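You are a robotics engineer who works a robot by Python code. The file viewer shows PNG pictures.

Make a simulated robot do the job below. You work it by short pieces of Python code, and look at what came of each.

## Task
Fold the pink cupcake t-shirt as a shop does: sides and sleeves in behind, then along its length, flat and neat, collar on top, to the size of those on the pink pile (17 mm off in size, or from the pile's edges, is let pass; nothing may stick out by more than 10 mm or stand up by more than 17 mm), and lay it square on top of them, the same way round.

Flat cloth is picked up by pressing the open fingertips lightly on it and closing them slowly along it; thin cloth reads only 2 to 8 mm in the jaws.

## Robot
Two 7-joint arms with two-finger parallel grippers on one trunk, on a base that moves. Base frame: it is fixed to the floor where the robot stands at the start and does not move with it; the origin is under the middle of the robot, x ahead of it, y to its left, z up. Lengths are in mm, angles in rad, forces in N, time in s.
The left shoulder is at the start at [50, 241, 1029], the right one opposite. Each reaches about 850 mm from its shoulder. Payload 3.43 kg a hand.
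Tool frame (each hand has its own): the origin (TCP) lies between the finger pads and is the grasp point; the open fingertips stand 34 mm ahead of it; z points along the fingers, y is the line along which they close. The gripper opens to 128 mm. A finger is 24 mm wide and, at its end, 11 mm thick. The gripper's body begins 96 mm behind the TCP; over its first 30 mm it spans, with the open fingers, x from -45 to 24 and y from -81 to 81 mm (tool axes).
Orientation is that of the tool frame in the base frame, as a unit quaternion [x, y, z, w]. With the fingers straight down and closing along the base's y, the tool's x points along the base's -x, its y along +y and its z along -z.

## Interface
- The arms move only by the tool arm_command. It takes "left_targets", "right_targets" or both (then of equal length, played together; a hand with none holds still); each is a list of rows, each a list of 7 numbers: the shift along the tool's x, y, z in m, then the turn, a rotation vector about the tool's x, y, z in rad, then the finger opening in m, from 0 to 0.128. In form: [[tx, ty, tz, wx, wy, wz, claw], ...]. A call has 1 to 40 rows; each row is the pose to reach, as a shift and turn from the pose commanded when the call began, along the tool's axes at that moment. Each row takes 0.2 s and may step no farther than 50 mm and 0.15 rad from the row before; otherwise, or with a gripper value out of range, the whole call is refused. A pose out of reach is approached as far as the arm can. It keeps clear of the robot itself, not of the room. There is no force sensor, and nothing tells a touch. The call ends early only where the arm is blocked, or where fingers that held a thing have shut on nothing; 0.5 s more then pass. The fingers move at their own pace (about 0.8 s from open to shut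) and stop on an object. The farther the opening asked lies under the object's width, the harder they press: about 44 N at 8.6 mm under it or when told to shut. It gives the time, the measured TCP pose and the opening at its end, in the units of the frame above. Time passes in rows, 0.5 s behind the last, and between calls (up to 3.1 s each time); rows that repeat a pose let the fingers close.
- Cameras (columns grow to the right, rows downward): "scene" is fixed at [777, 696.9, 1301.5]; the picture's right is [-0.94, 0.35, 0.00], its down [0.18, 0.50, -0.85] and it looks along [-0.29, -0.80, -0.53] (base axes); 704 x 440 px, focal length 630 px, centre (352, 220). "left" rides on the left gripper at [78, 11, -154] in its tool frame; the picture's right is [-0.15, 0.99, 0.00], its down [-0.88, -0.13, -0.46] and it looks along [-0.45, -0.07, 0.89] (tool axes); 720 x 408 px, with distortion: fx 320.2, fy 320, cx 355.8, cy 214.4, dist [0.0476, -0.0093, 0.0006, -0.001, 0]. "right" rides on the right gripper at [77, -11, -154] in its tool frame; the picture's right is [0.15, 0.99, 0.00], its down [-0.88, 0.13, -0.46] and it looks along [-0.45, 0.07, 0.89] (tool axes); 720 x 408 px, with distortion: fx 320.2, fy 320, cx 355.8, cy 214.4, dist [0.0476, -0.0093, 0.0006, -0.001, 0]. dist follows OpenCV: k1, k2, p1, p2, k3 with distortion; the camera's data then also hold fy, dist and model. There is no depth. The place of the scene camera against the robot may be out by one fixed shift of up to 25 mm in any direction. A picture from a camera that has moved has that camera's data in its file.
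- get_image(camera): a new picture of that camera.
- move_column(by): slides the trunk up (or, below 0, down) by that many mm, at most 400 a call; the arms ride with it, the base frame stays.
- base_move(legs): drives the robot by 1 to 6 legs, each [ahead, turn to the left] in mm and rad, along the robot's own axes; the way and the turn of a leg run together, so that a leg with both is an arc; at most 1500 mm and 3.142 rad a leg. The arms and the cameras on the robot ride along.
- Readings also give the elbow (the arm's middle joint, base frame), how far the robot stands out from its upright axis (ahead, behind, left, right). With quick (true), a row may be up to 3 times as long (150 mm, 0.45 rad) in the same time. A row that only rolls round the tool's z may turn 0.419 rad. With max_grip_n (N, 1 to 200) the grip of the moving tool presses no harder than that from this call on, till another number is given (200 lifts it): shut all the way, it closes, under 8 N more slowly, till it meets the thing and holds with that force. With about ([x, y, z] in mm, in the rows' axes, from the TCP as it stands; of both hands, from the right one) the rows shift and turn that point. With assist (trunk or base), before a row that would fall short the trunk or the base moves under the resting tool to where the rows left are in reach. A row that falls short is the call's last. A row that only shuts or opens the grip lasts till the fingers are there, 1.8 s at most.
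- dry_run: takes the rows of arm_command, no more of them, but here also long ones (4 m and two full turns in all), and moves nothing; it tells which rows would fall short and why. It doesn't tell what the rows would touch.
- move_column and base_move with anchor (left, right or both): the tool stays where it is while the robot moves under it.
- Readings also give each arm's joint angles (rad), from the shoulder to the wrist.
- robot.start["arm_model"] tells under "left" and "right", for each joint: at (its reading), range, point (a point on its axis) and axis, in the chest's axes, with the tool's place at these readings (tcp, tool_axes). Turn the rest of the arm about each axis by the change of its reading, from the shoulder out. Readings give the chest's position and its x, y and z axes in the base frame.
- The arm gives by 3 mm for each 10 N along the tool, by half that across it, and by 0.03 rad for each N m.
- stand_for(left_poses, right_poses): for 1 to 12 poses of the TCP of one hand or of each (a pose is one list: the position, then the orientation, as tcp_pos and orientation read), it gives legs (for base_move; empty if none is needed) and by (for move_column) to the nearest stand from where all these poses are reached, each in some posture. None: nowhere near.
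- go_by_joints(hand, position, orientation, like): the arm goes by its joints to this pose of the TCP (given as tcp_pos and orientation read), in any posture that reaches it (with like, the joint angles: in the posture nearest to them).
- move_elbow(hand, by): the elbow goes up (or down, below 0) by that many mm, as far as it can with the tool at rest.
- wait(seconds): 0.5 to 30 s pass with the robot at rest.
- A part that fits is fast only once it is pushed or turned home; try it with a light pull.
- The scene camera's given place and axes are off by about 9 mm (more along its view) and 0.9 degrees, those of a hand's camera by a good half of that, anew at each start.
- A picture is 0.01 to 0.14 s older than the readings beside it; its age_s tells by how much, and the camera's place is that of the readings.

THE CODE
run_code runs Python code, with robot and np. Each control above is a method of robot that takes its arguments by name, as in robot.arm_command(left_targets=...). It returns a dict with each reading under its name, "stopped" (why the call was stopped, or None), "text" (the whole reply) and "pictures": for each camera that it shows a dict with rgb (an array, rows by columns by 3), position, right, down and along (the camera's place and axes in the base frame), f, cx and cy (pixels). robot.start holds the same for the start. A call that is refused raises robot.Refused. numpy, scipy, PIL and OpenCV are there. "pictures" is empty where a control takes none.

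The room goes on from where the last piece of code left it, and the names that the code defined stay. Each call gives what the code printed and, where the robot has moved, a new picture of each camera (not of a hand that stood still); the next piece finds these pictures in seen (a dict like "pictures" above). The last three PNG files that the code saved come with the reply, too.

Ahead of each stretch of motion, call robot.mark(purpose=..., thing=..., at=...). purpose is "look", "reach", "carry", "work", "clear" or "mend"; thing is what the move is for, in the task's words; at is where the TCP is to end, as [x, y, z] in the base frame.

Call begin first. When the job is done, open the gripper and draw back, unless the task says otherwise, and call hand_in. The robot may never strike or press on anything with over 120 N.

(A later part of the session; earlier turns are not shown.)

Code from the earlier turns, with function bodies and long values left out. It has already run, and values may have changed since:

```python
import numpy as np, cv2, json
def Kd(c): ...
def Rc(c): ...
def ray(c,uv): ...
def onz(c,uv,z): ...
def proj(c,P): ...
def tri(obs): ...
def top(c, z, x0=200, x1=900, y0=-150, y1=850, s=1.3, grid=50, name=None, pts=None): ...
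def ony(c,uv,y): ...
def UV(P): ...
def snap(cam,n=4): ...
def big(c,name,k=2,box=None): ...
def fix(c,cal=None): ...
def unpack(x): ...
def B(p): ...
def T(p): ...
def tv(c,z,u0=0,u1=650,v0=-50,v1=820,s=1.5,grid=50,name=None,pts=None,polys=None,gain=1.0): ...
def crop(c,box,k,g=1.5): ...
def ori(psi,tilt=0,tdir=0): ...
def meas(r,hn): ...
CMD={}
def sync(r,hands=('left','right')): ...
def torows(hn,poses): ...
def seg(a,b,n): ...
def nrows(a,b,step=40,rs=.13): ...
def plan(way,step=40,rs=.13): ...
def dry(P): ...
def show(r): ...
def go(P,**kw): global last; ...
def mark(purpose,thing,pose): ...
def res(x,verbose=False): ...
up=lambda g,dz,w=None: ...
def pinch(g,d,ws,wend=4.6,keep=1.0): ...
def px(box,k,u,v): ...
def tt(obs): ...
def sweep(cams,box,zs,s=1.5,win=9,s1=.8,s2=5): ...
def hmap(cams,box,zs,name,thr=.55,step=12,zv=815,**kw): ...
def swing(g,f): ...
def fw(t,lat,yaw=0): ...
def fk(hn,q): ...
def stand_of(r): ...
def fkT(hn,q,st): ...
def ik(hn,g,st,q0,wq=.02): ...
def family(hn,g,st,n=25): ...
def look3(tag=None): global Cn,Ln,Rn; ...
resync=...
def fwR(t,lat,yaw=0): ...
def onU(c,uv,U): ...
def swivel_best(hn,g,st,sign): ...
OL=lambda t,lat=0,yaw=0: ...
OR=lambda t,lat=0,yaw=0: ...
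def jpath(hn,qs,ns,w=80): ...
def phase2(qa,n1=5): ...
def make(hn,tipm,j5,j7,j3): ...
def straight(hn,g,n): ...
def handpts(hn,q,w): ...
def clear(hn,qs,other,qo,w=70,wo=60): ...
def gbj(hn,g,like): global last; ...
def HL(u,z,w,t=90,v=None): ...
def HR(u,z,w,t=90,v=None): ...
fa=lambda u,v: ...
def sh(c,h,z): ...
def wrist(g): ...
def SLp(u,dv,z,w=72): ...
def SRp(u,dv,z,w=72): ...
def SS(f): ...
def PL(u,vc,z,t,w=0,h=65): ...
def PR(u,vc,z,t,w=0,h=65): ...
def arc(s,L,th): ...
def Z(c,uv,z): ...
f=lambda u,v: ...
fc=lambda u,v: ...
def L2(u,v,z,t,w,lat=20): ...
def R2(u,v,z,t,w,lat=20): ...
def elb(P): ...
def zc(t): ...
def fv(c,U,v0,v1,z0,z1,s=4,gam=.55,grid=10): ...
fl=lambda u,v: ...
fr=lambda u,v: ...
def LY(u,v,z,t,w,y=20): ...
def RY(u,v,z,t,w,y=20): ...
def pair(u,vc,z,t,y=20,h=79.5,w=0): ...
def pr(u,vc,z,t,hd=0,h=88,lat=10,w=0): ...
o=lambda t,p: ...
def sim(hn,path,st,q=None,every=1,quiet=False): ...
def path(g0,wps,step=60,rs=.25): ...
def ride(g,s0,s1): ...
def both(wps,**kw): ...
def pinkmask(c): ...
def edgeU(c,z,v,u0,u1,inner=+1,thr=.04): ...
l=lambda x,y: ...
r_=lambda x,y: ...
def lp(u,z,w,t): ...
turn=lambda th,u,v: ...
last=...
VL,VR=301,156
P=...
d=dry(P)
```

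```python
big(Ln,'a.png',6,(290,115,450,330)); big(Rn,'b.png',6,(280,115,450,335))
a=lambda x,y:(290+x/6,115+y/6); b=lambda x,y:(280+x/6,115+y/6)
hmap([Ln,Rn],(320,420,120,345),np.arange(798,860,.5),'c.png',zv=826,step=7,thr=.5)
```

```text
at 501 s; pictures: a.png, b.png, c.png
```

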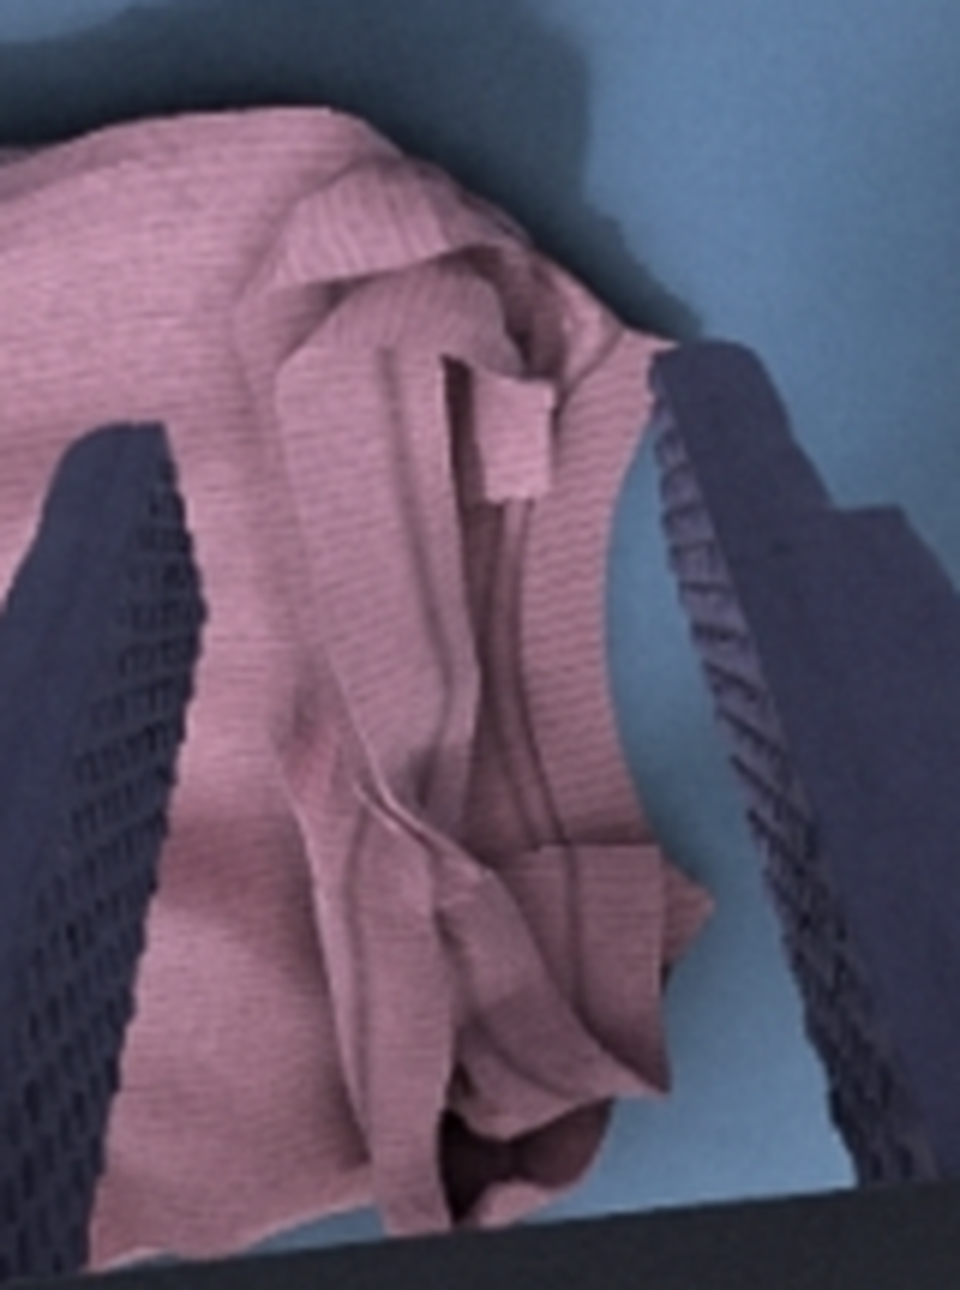

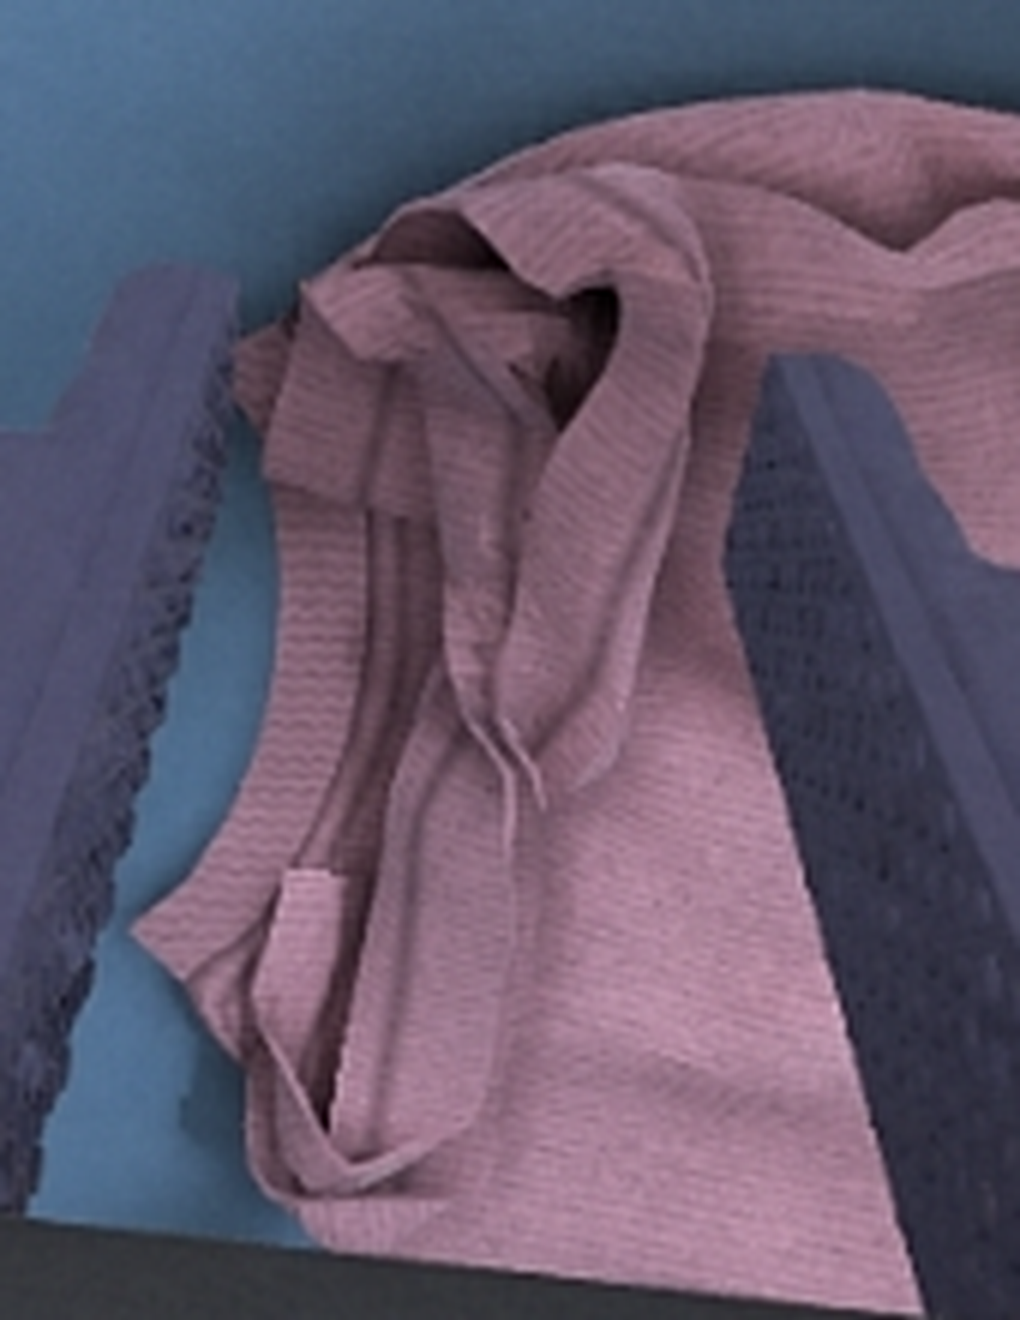

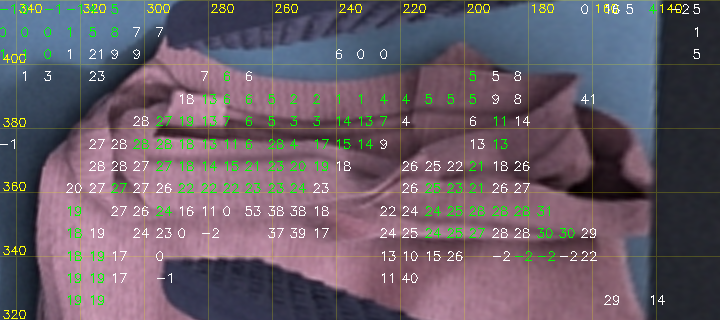

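```python
VL,VR=303,163
P=both([(370,850,60,-2),(369,826,62,-3),(369,816,62,-3)],step=[18,14,6],rs=.1)
for u,z,w,t in [(369,816,52,-3),(369,816,42,-3),(369,816,32,-3),(369,816,22,-3),(369,816,14,-3),(369,816,0,-3),(369,816,0,-3),(369,816,0,-3),(367,826,0,-3),(363,840,0,-3),(357,855,0,-3)]:
    P['left'].append(HL(u,z,w,t,VL));P['right'].append(HR(u,z+.7,w,t,VR))
d=dry(P)
if 'every row' in d['text']:
    mark('mend','hem of the pink cupcake t-shirt',P['left'][-4]); r=go(P)
    look3(); big(Ln,'a.png',3,(120,100,520,340)); big(Rn,'b.png',3,(240,100,640,340)); big(Cn,'c.png',4,(160,260,480,440))
```

```text
every row is in reach
left tip [357.2 303.4 855.2] err [0.2 0.4 0.2] rot err [-0.     0.004  0.002] w 4.4 elbow [ 122.  468. 1099.] q [1.792, 0.093, -1.728, 0.754, 1.854, -1.684, -0.918]
right tip [357.2 163.1 855.9] err [0.2 0.1 0.2] rot err [-0.002 -0.     0.002] w 4.2 elbow [ 125.   -6. 1095.] q [1.775, 0.01, -1.688, 0.675, 1.82, -1.702, -0.902]
stopped None t 529.3 chest [-230.  217. 1034.] [660.0, 280.0, 320.0, 290.0]
at 530 s; pictures: scene, right, left, a.png, b.png, c.png
```

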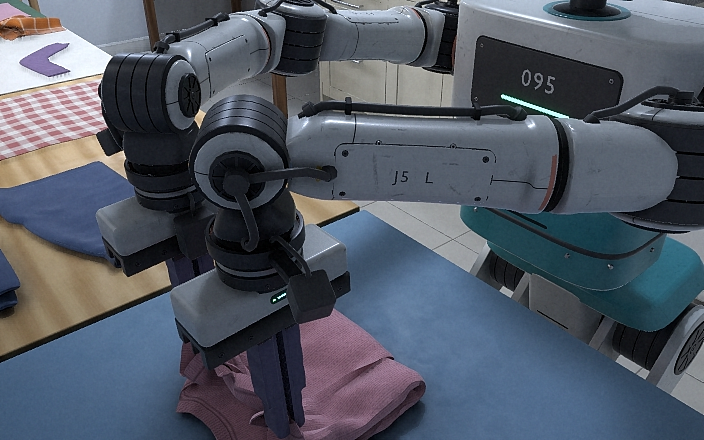

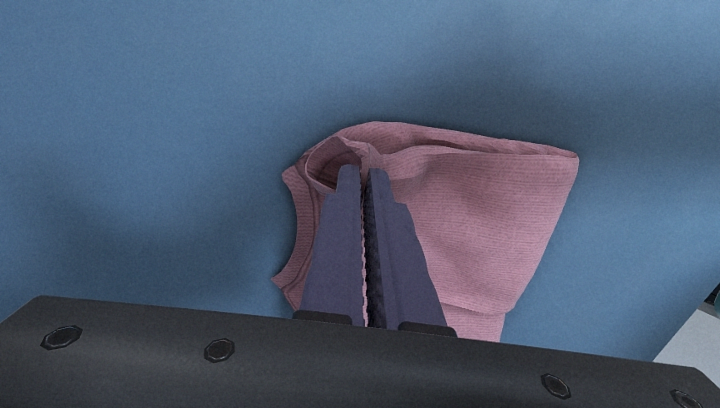

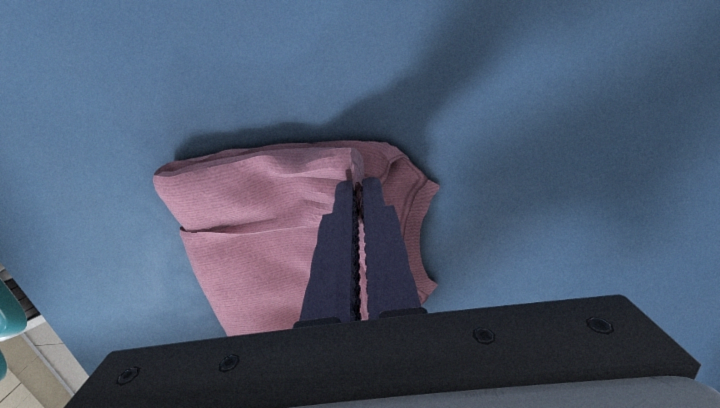

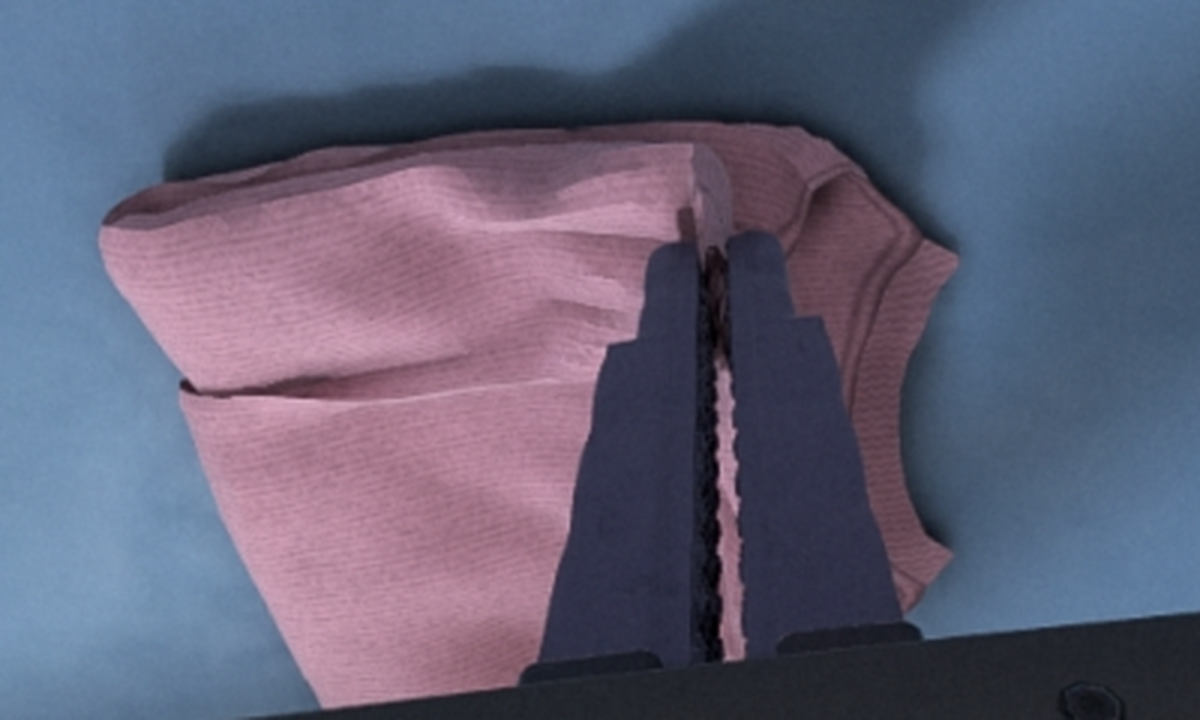

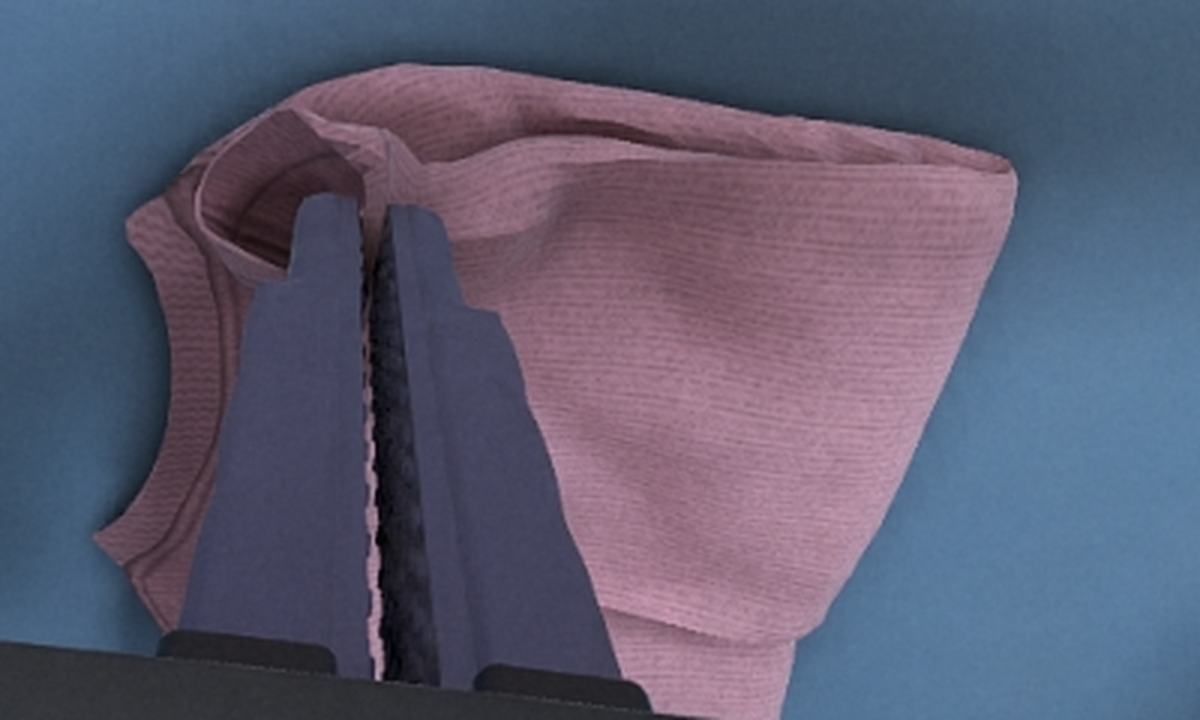

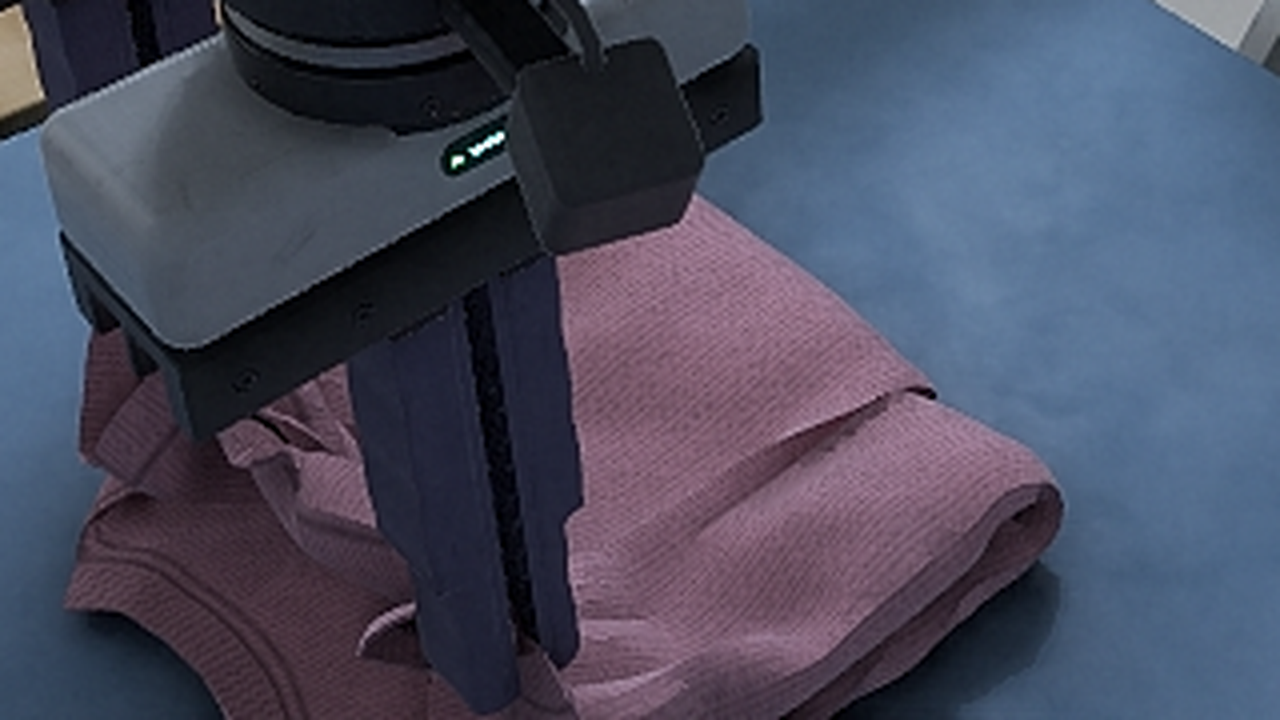

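```python
print({k:(np.round(v[0],1),v[2]) for k,v in CMD.items()}); show(last)
if abs(CMD['left'][0][0]-357)<2 and abs(CMD['left'][0][2]-855)<2:
    P=both([(335,895,0,-2),(295,938,0,2),(245,962,0,8),(195,966,0,14),(145,955,0,18),(100,928,0,18),(62,888,0,14),(38,848,0,10),(24,818,0,7)],step=20,rs=.1)
    d=dry(P)
    if 'every row' in d['text']:
        mark('mend','hem of the pink cupcake t-shirt',P['left'][-1]); r=go(P)
        look3(); big(Cn,'c.png',3,(140,170,620,440)); tv(Cn,808,-40,440,80,400,s=2.4,grid=20,name='a.png')
```

```text
{'left': (array([357., 303., 855.]), 0), 'right': (array([357. , 163. , 855.7]), 0)}
left tip [357.2 303.4 855.2] err [0.2 0.4 0.2] rot err [-0.     0.004  0.002] w 4.4 elbow [ 122.  468. 1099.] q [1.792, 0.093, -1.728, 0.754, 1.854, -1.684, -0.918]
right tip [357.2 163.1 855.9] err [0.2 0.1 0.2] rot err [-0.002 -0.     0.002] w 4.2 elbow [ 125.   -6. 1095.] q [1.775, 0.01, -1.688, 0.675, 1.82, -1.702, -0.902]
stopped None t 529.3 chest [-230.  217. 1034.] [660.0, 280.0, 320.0, 290.0]
every row is in reach
left tip [ 24.2 303.  817.8] err [ 0.2  0.  -0.2] rot err [-0.002  0.003  0.003] w 4.4 elbow [  71.  583. 1165.] q [2.065, 0.471, -1.73, 2.47, 1.796, -1.321, 0.372]
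right tip [ 24.4 162.7 817.6] err [ 0.4 -0.3 -0.4] rot err [0.001 0.    0.   ] w 4.2 elbow [  94. -113. 1152.] q [1.991, 0.358, -1.663, 2.402, 1.772, -1.375, 0.445]
stopped None t 535.7 chest [-230.  217. 1033.] [390.0, 280.0, 430.0, 390.0]
at 538 s; pictures: scene, right, left, c.png, a.png
```

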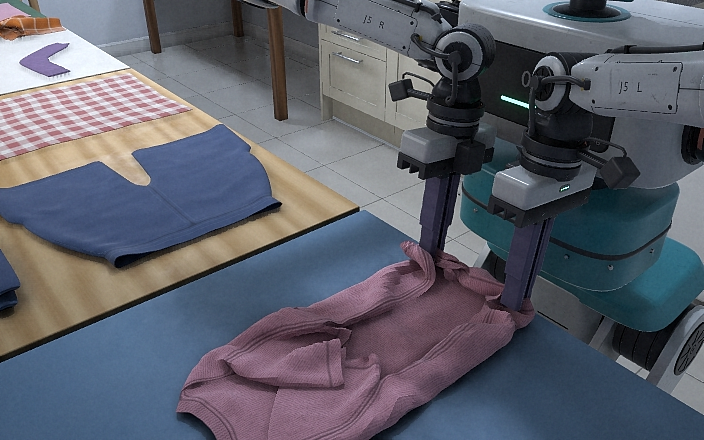

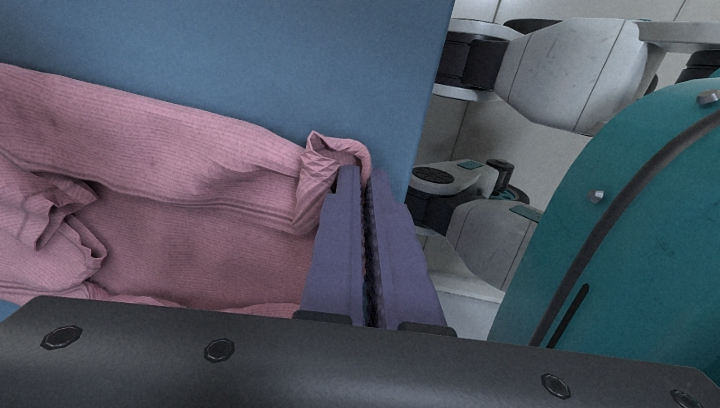

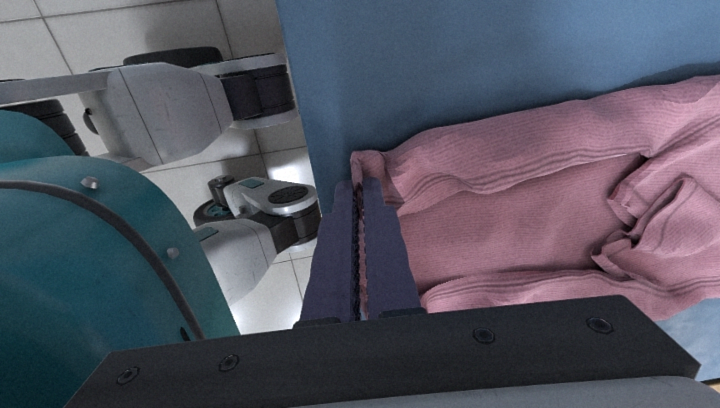

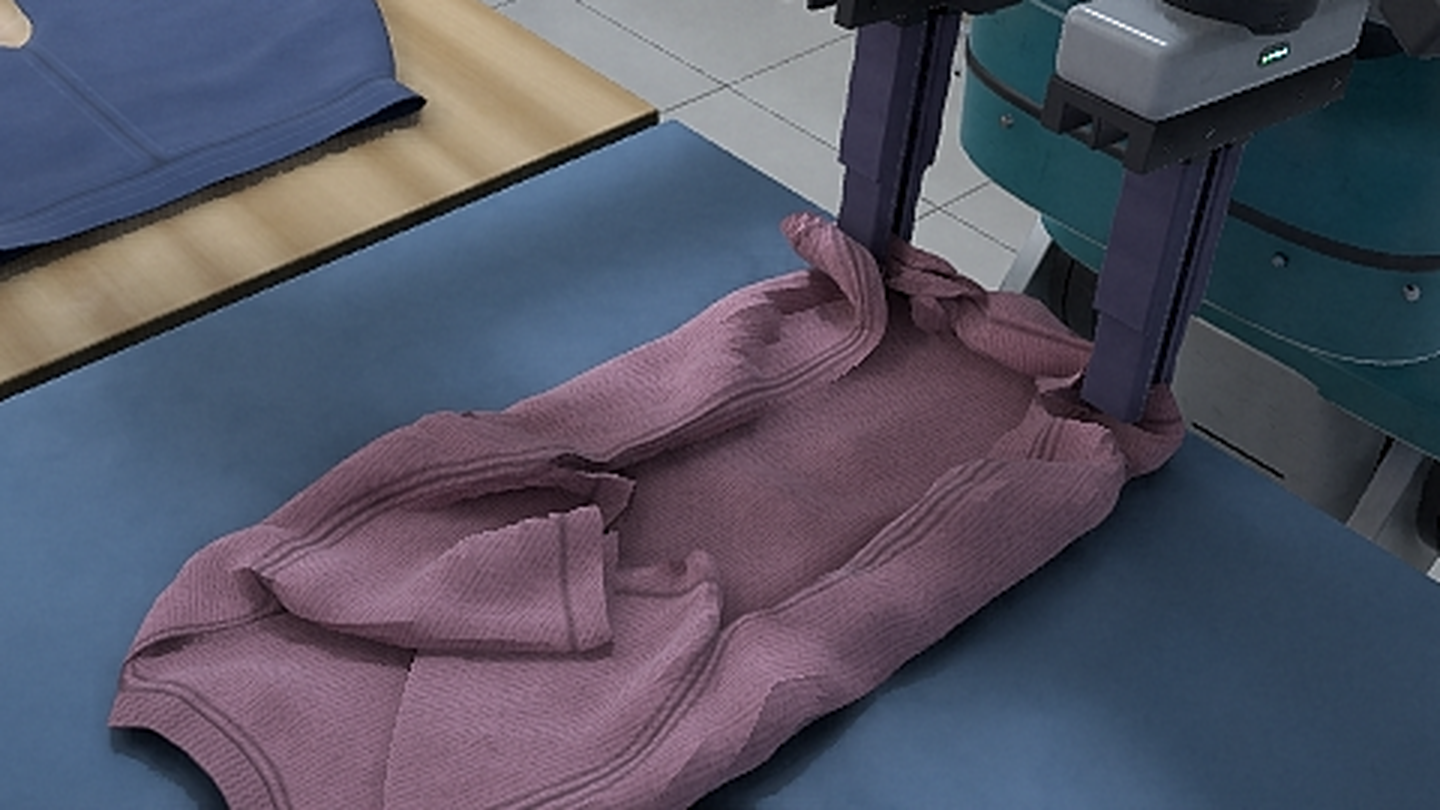

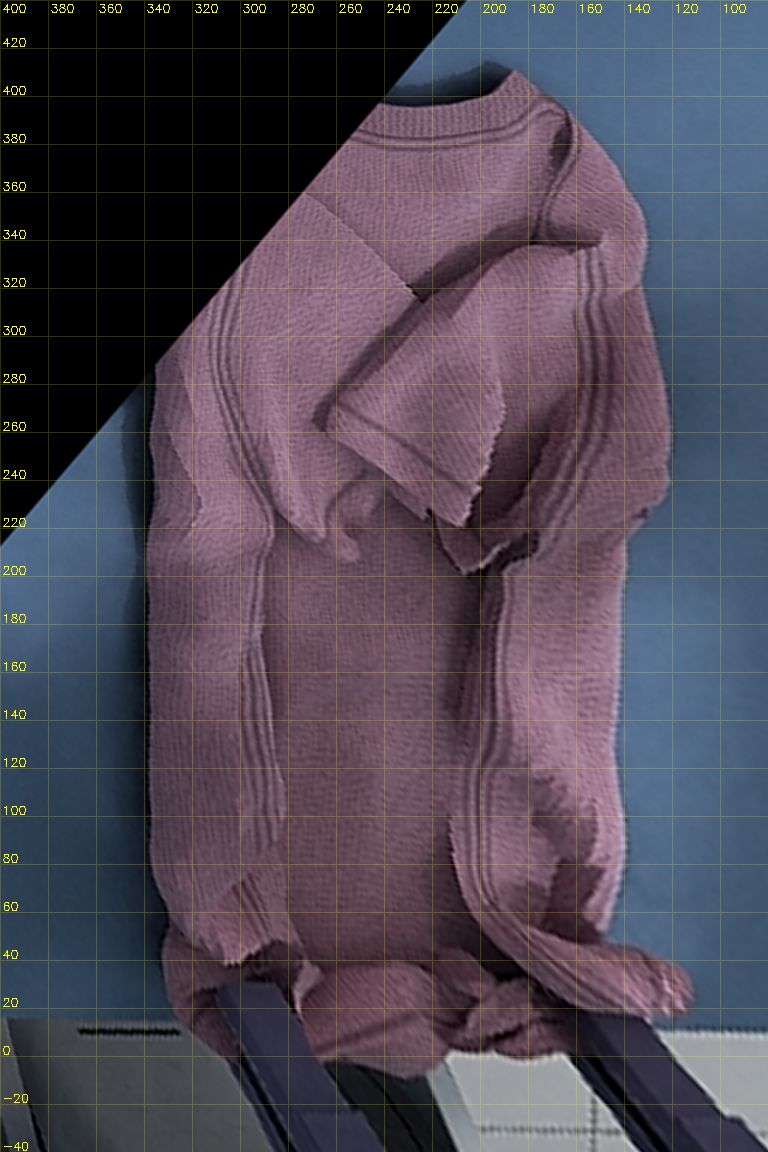

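```python
P=both([(18,812,0,4),(18,812,12,4),(13,811,24,2),(7,810,34,0),(-2,809,40,-2),(-12,808,40,-4),(-24,808,40,-7),(-36,808,40,-9),(-46,810,40,-11),(-44,835,40,-11),(0,885,36,-4),(55,915,32,2)],step=[8,8,8,8,10,11,13,13,11,26,35,35],rs=.1)
d=dry(P)
if 'every row' in d['text']:
    mark('mend','hem of the pink cupcake t-shirt',P['left'][-5]); r=go(P)
    look3(); big(Cn,'c.png',3,(140,200,620,440)); tv(Ln,808,-60,430,90,380,s=2.4,grid=20,name='a.png'); tv(Rn,808,-60,430,90,380,s=2.4,grid=20,name='b.png')
```

```text
left hand would fall short: row 10 (row 10: the arm would meet the robot's body; short by 24.0 mm and 0.0 rad; another posture of the arm reaches the last pose; with assist the robot looks for a place from which the rows are in reach)
right hand would fall short: row 9, 10 (row 9: the arm would meet the robot's body; short by 3.0 mm and 0.017 rad; another posture of the arm reaches the last pose; with assist the robot looks for a place from which the rows are in reach)
at 538 s; pictures: scene
```

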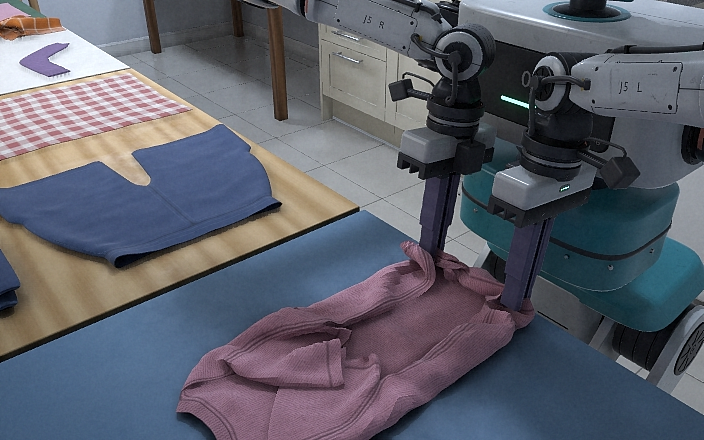

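```python
P=both([(18,812,0,4),(18,812,12,4),(13,811,22,2),(8,810,28,0),(-1,809,30,-3),(-10,808,30,-6),(-20,808,30,-9),(-30,808,30,-12),(-28,830,30,-12),(5,882,30,-4),(55,915,30,2)],step=[8,8,8,8,10,11,13,13,26,35,35],rs=.1)
d=dry(P)
if 'every row' in d['text']:
    mark('mend','hem of the pink cupcake t-shirt',P['left'][-5]); r=go(P)
    look3(); big(Cn,'c.png',3,(140,200,620,440)); tv(Ln,808,-60,430,90,380,s=2.4,grid=20,name='a.png'); tv(Rn,808,-60,430,90,380,s=2.4,grid=20,name='b.png')
```

```text
every row is in reach
left tip [ 55.3 303.4 915.2] err [0.3 0.4 0.2] rot err [0.003 0.003 0.002] w 28.6 elbow [  48.  604. 1183.] q [2.149, 0.546, -1.559, 2.187, 2.124, -1.546, 0.063]
right tip [ 55.  163.8 914.4] err [ 0.   0.8 -0.6] rot err [-0.001 -0.002 -0.002] w 30.3 elbow [  75. -136. 1173.] q [2.07, 0.435, -1.482, 2.135, 2.077, -1.58, 0.157]
stopped None t 546.4 chest [-230.  217. 1033.] [370.0, 280.0, 440.0, 410.0]
at 546 s; pictures: scene, right, left, c.png, a.png, b.png
```

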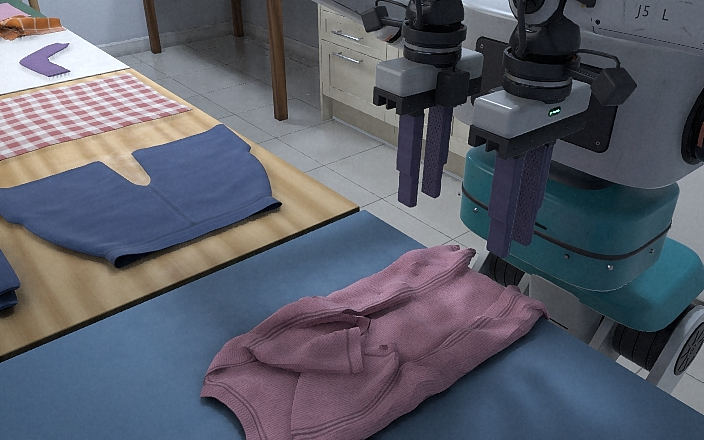

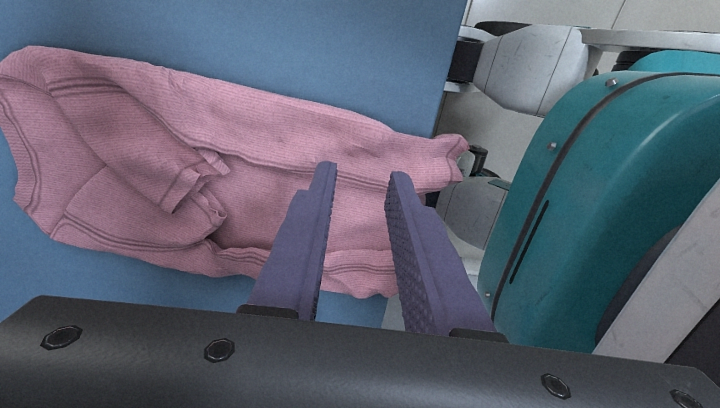

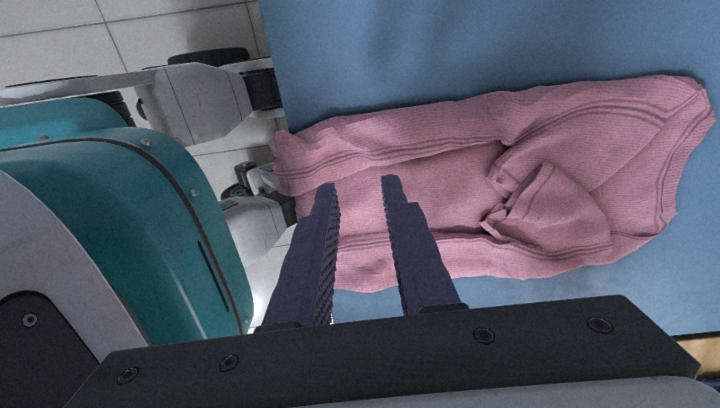

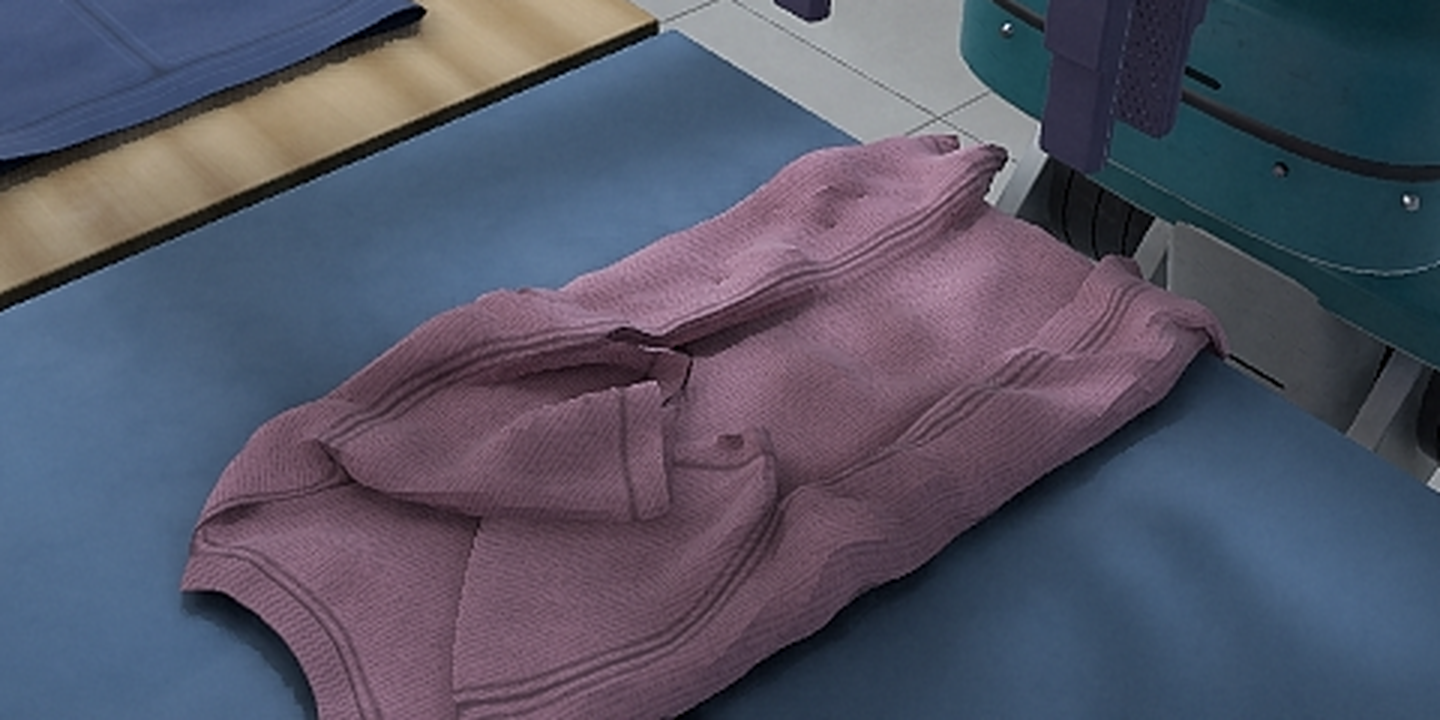

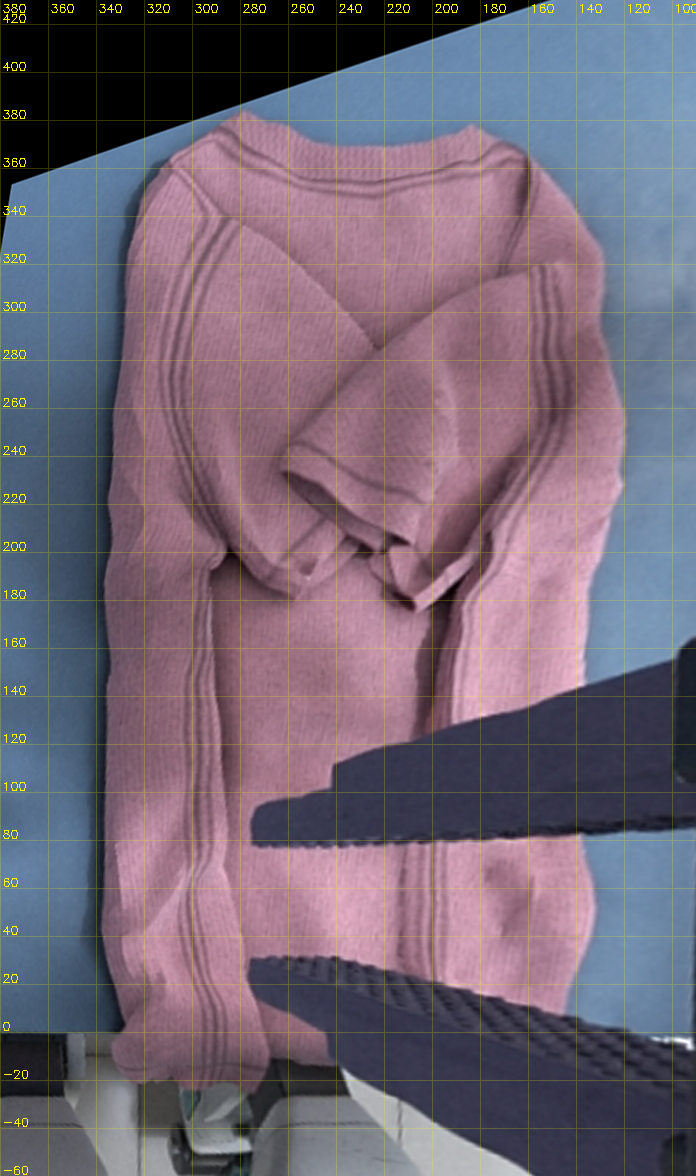

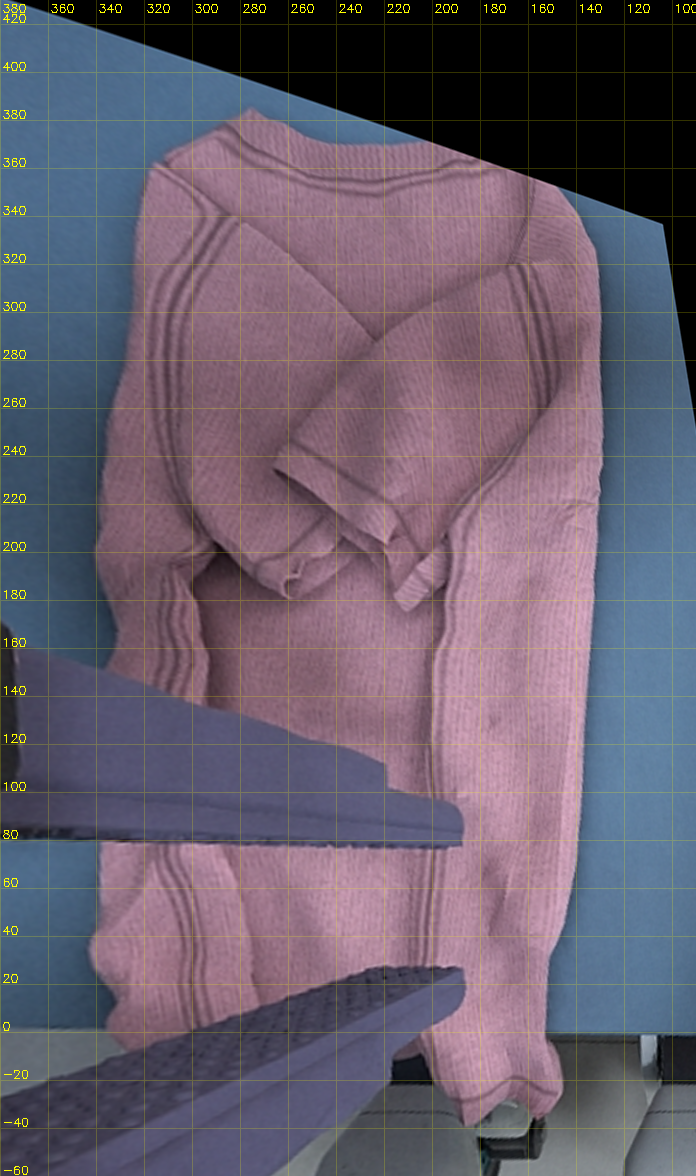

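```python
hmap([Ln,Rn],(150,390,110,350),np.arange(798,850,.5),'a.png',zv=815,step=9,thr=.5)
big(Ln,'b.png',5,(460,60,720,290)); big(Rn,'c.png',5,(0,35,260,290))
La,Ra=Ln,Rn
```

```text
at 546 s; pictures: a.png, b.png, c.png
```

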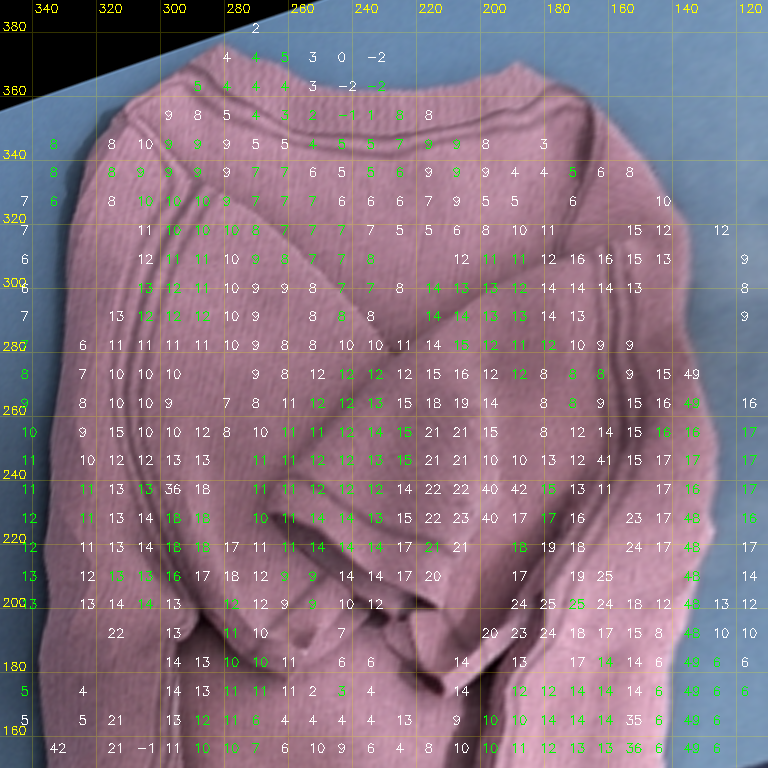

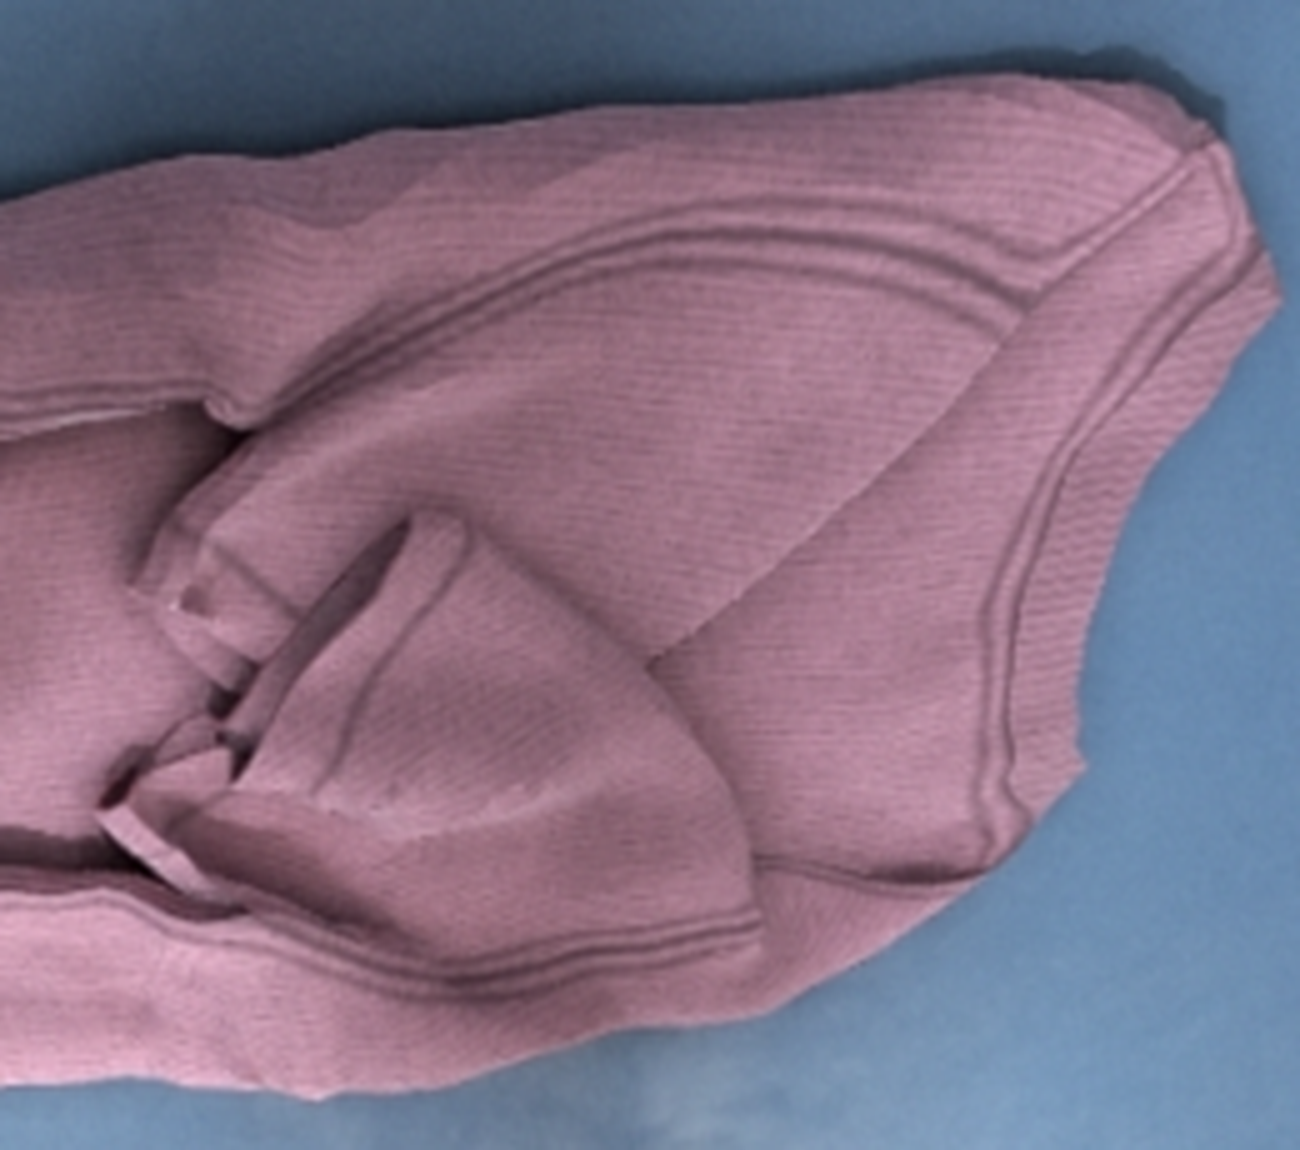

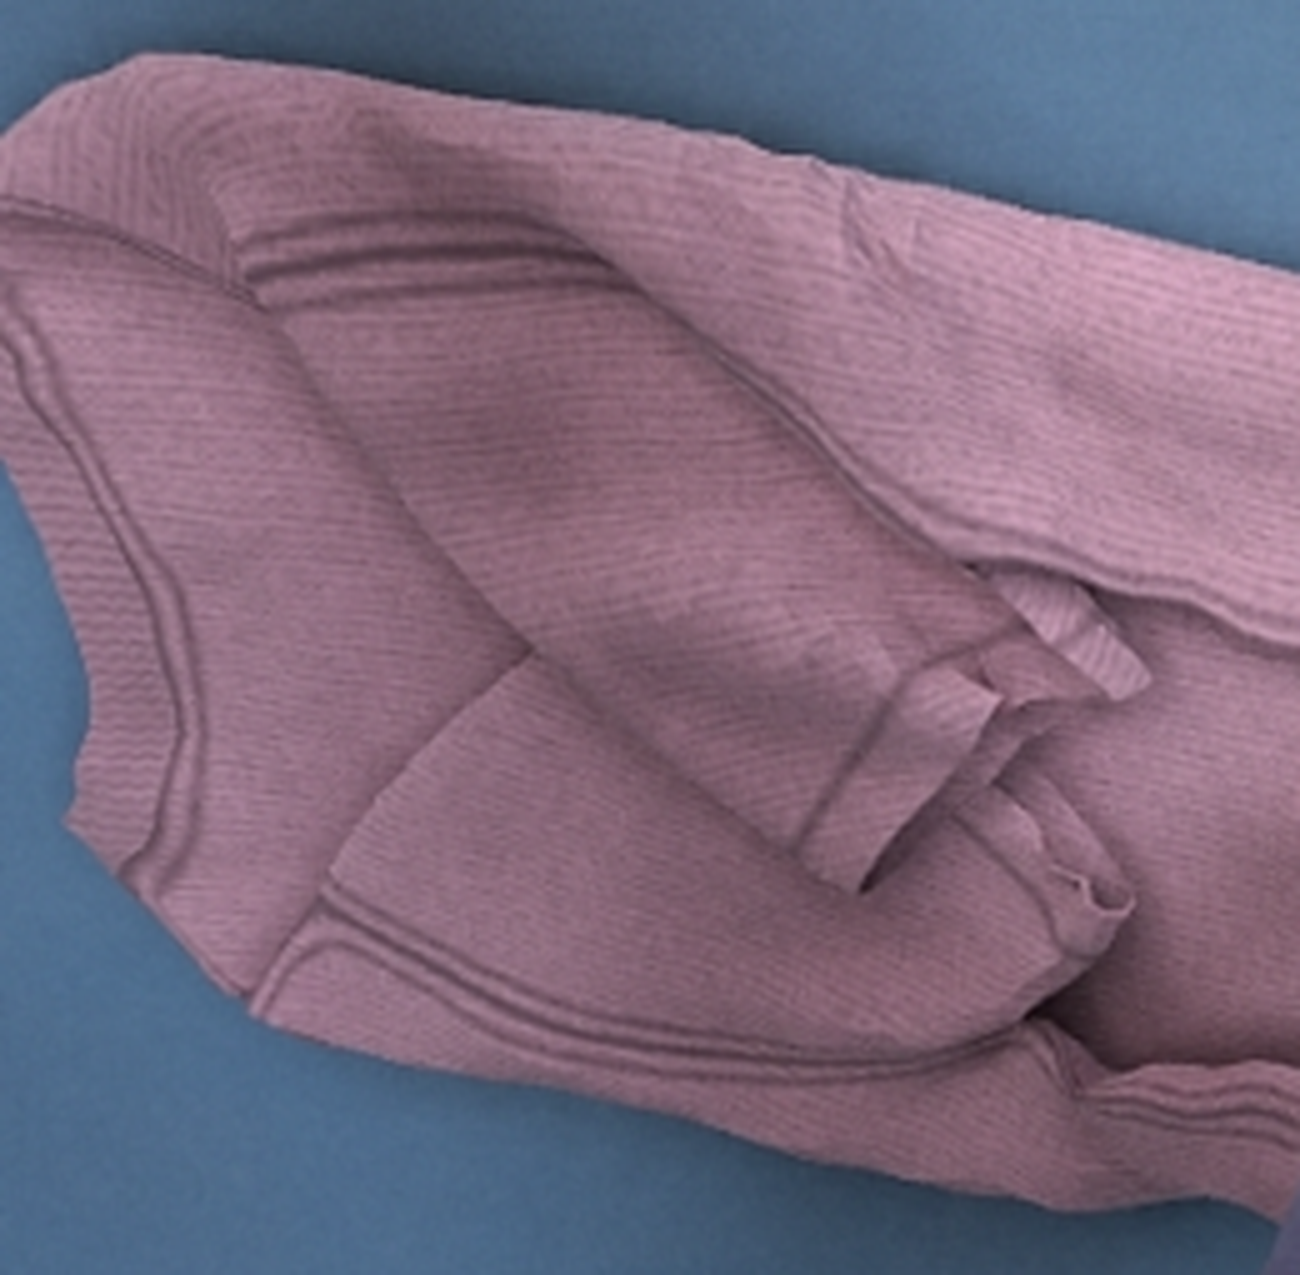

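```python
Lw=[((80,370,912),ori(115,2,0),28),((105,405,905),ori(140,2,0),26)]
Rw=[((150,195,900),ori(-104,3,-20),28),((222,240,842),ori(-119,4,-29),26)]
P=plan({'left':Lw,'right':Rw},step=32,rs=.14)
d=dry(P)
if 'every row' in d['text']:
    mark('mend','right sleeve of the pink cupcake t-shirt',Rw[-1]); go(P)
    look3(); tv(Rn,812,140,340,150,340,s=5,grid=10,name='a.png'); tv(Ln,812,140,340,150,340,s=5,grid=10,name='b.png')
```

```text
every row is in reach
left tip [105.3 405.1 905.1] err [0.3 0.1 0.1] rot err [ 0.004  0.002 -0.002] w 25.5 elbow [ -10.  685. 1157.] q [2.213, 0.878, -1.761, 2.183, 2.046, -1.59, 0.569]
right tip [221.7 240.5 841.5] err [-0.3  0.5 -0.5] rot err [ 0.    -0.003  0.001] w 27.4 elbow [ 115.  -37. 1130.] q [1.901, 0.11, -1.733, 1.48, 1.84, -1.501, 0.272]
stopped None t 548.9 chest [-230.  217. 1033.] [510.0, 280.0, 530.0, 310.0]
at 549 s; pictures: scene, right, left, a.png, b.png
```

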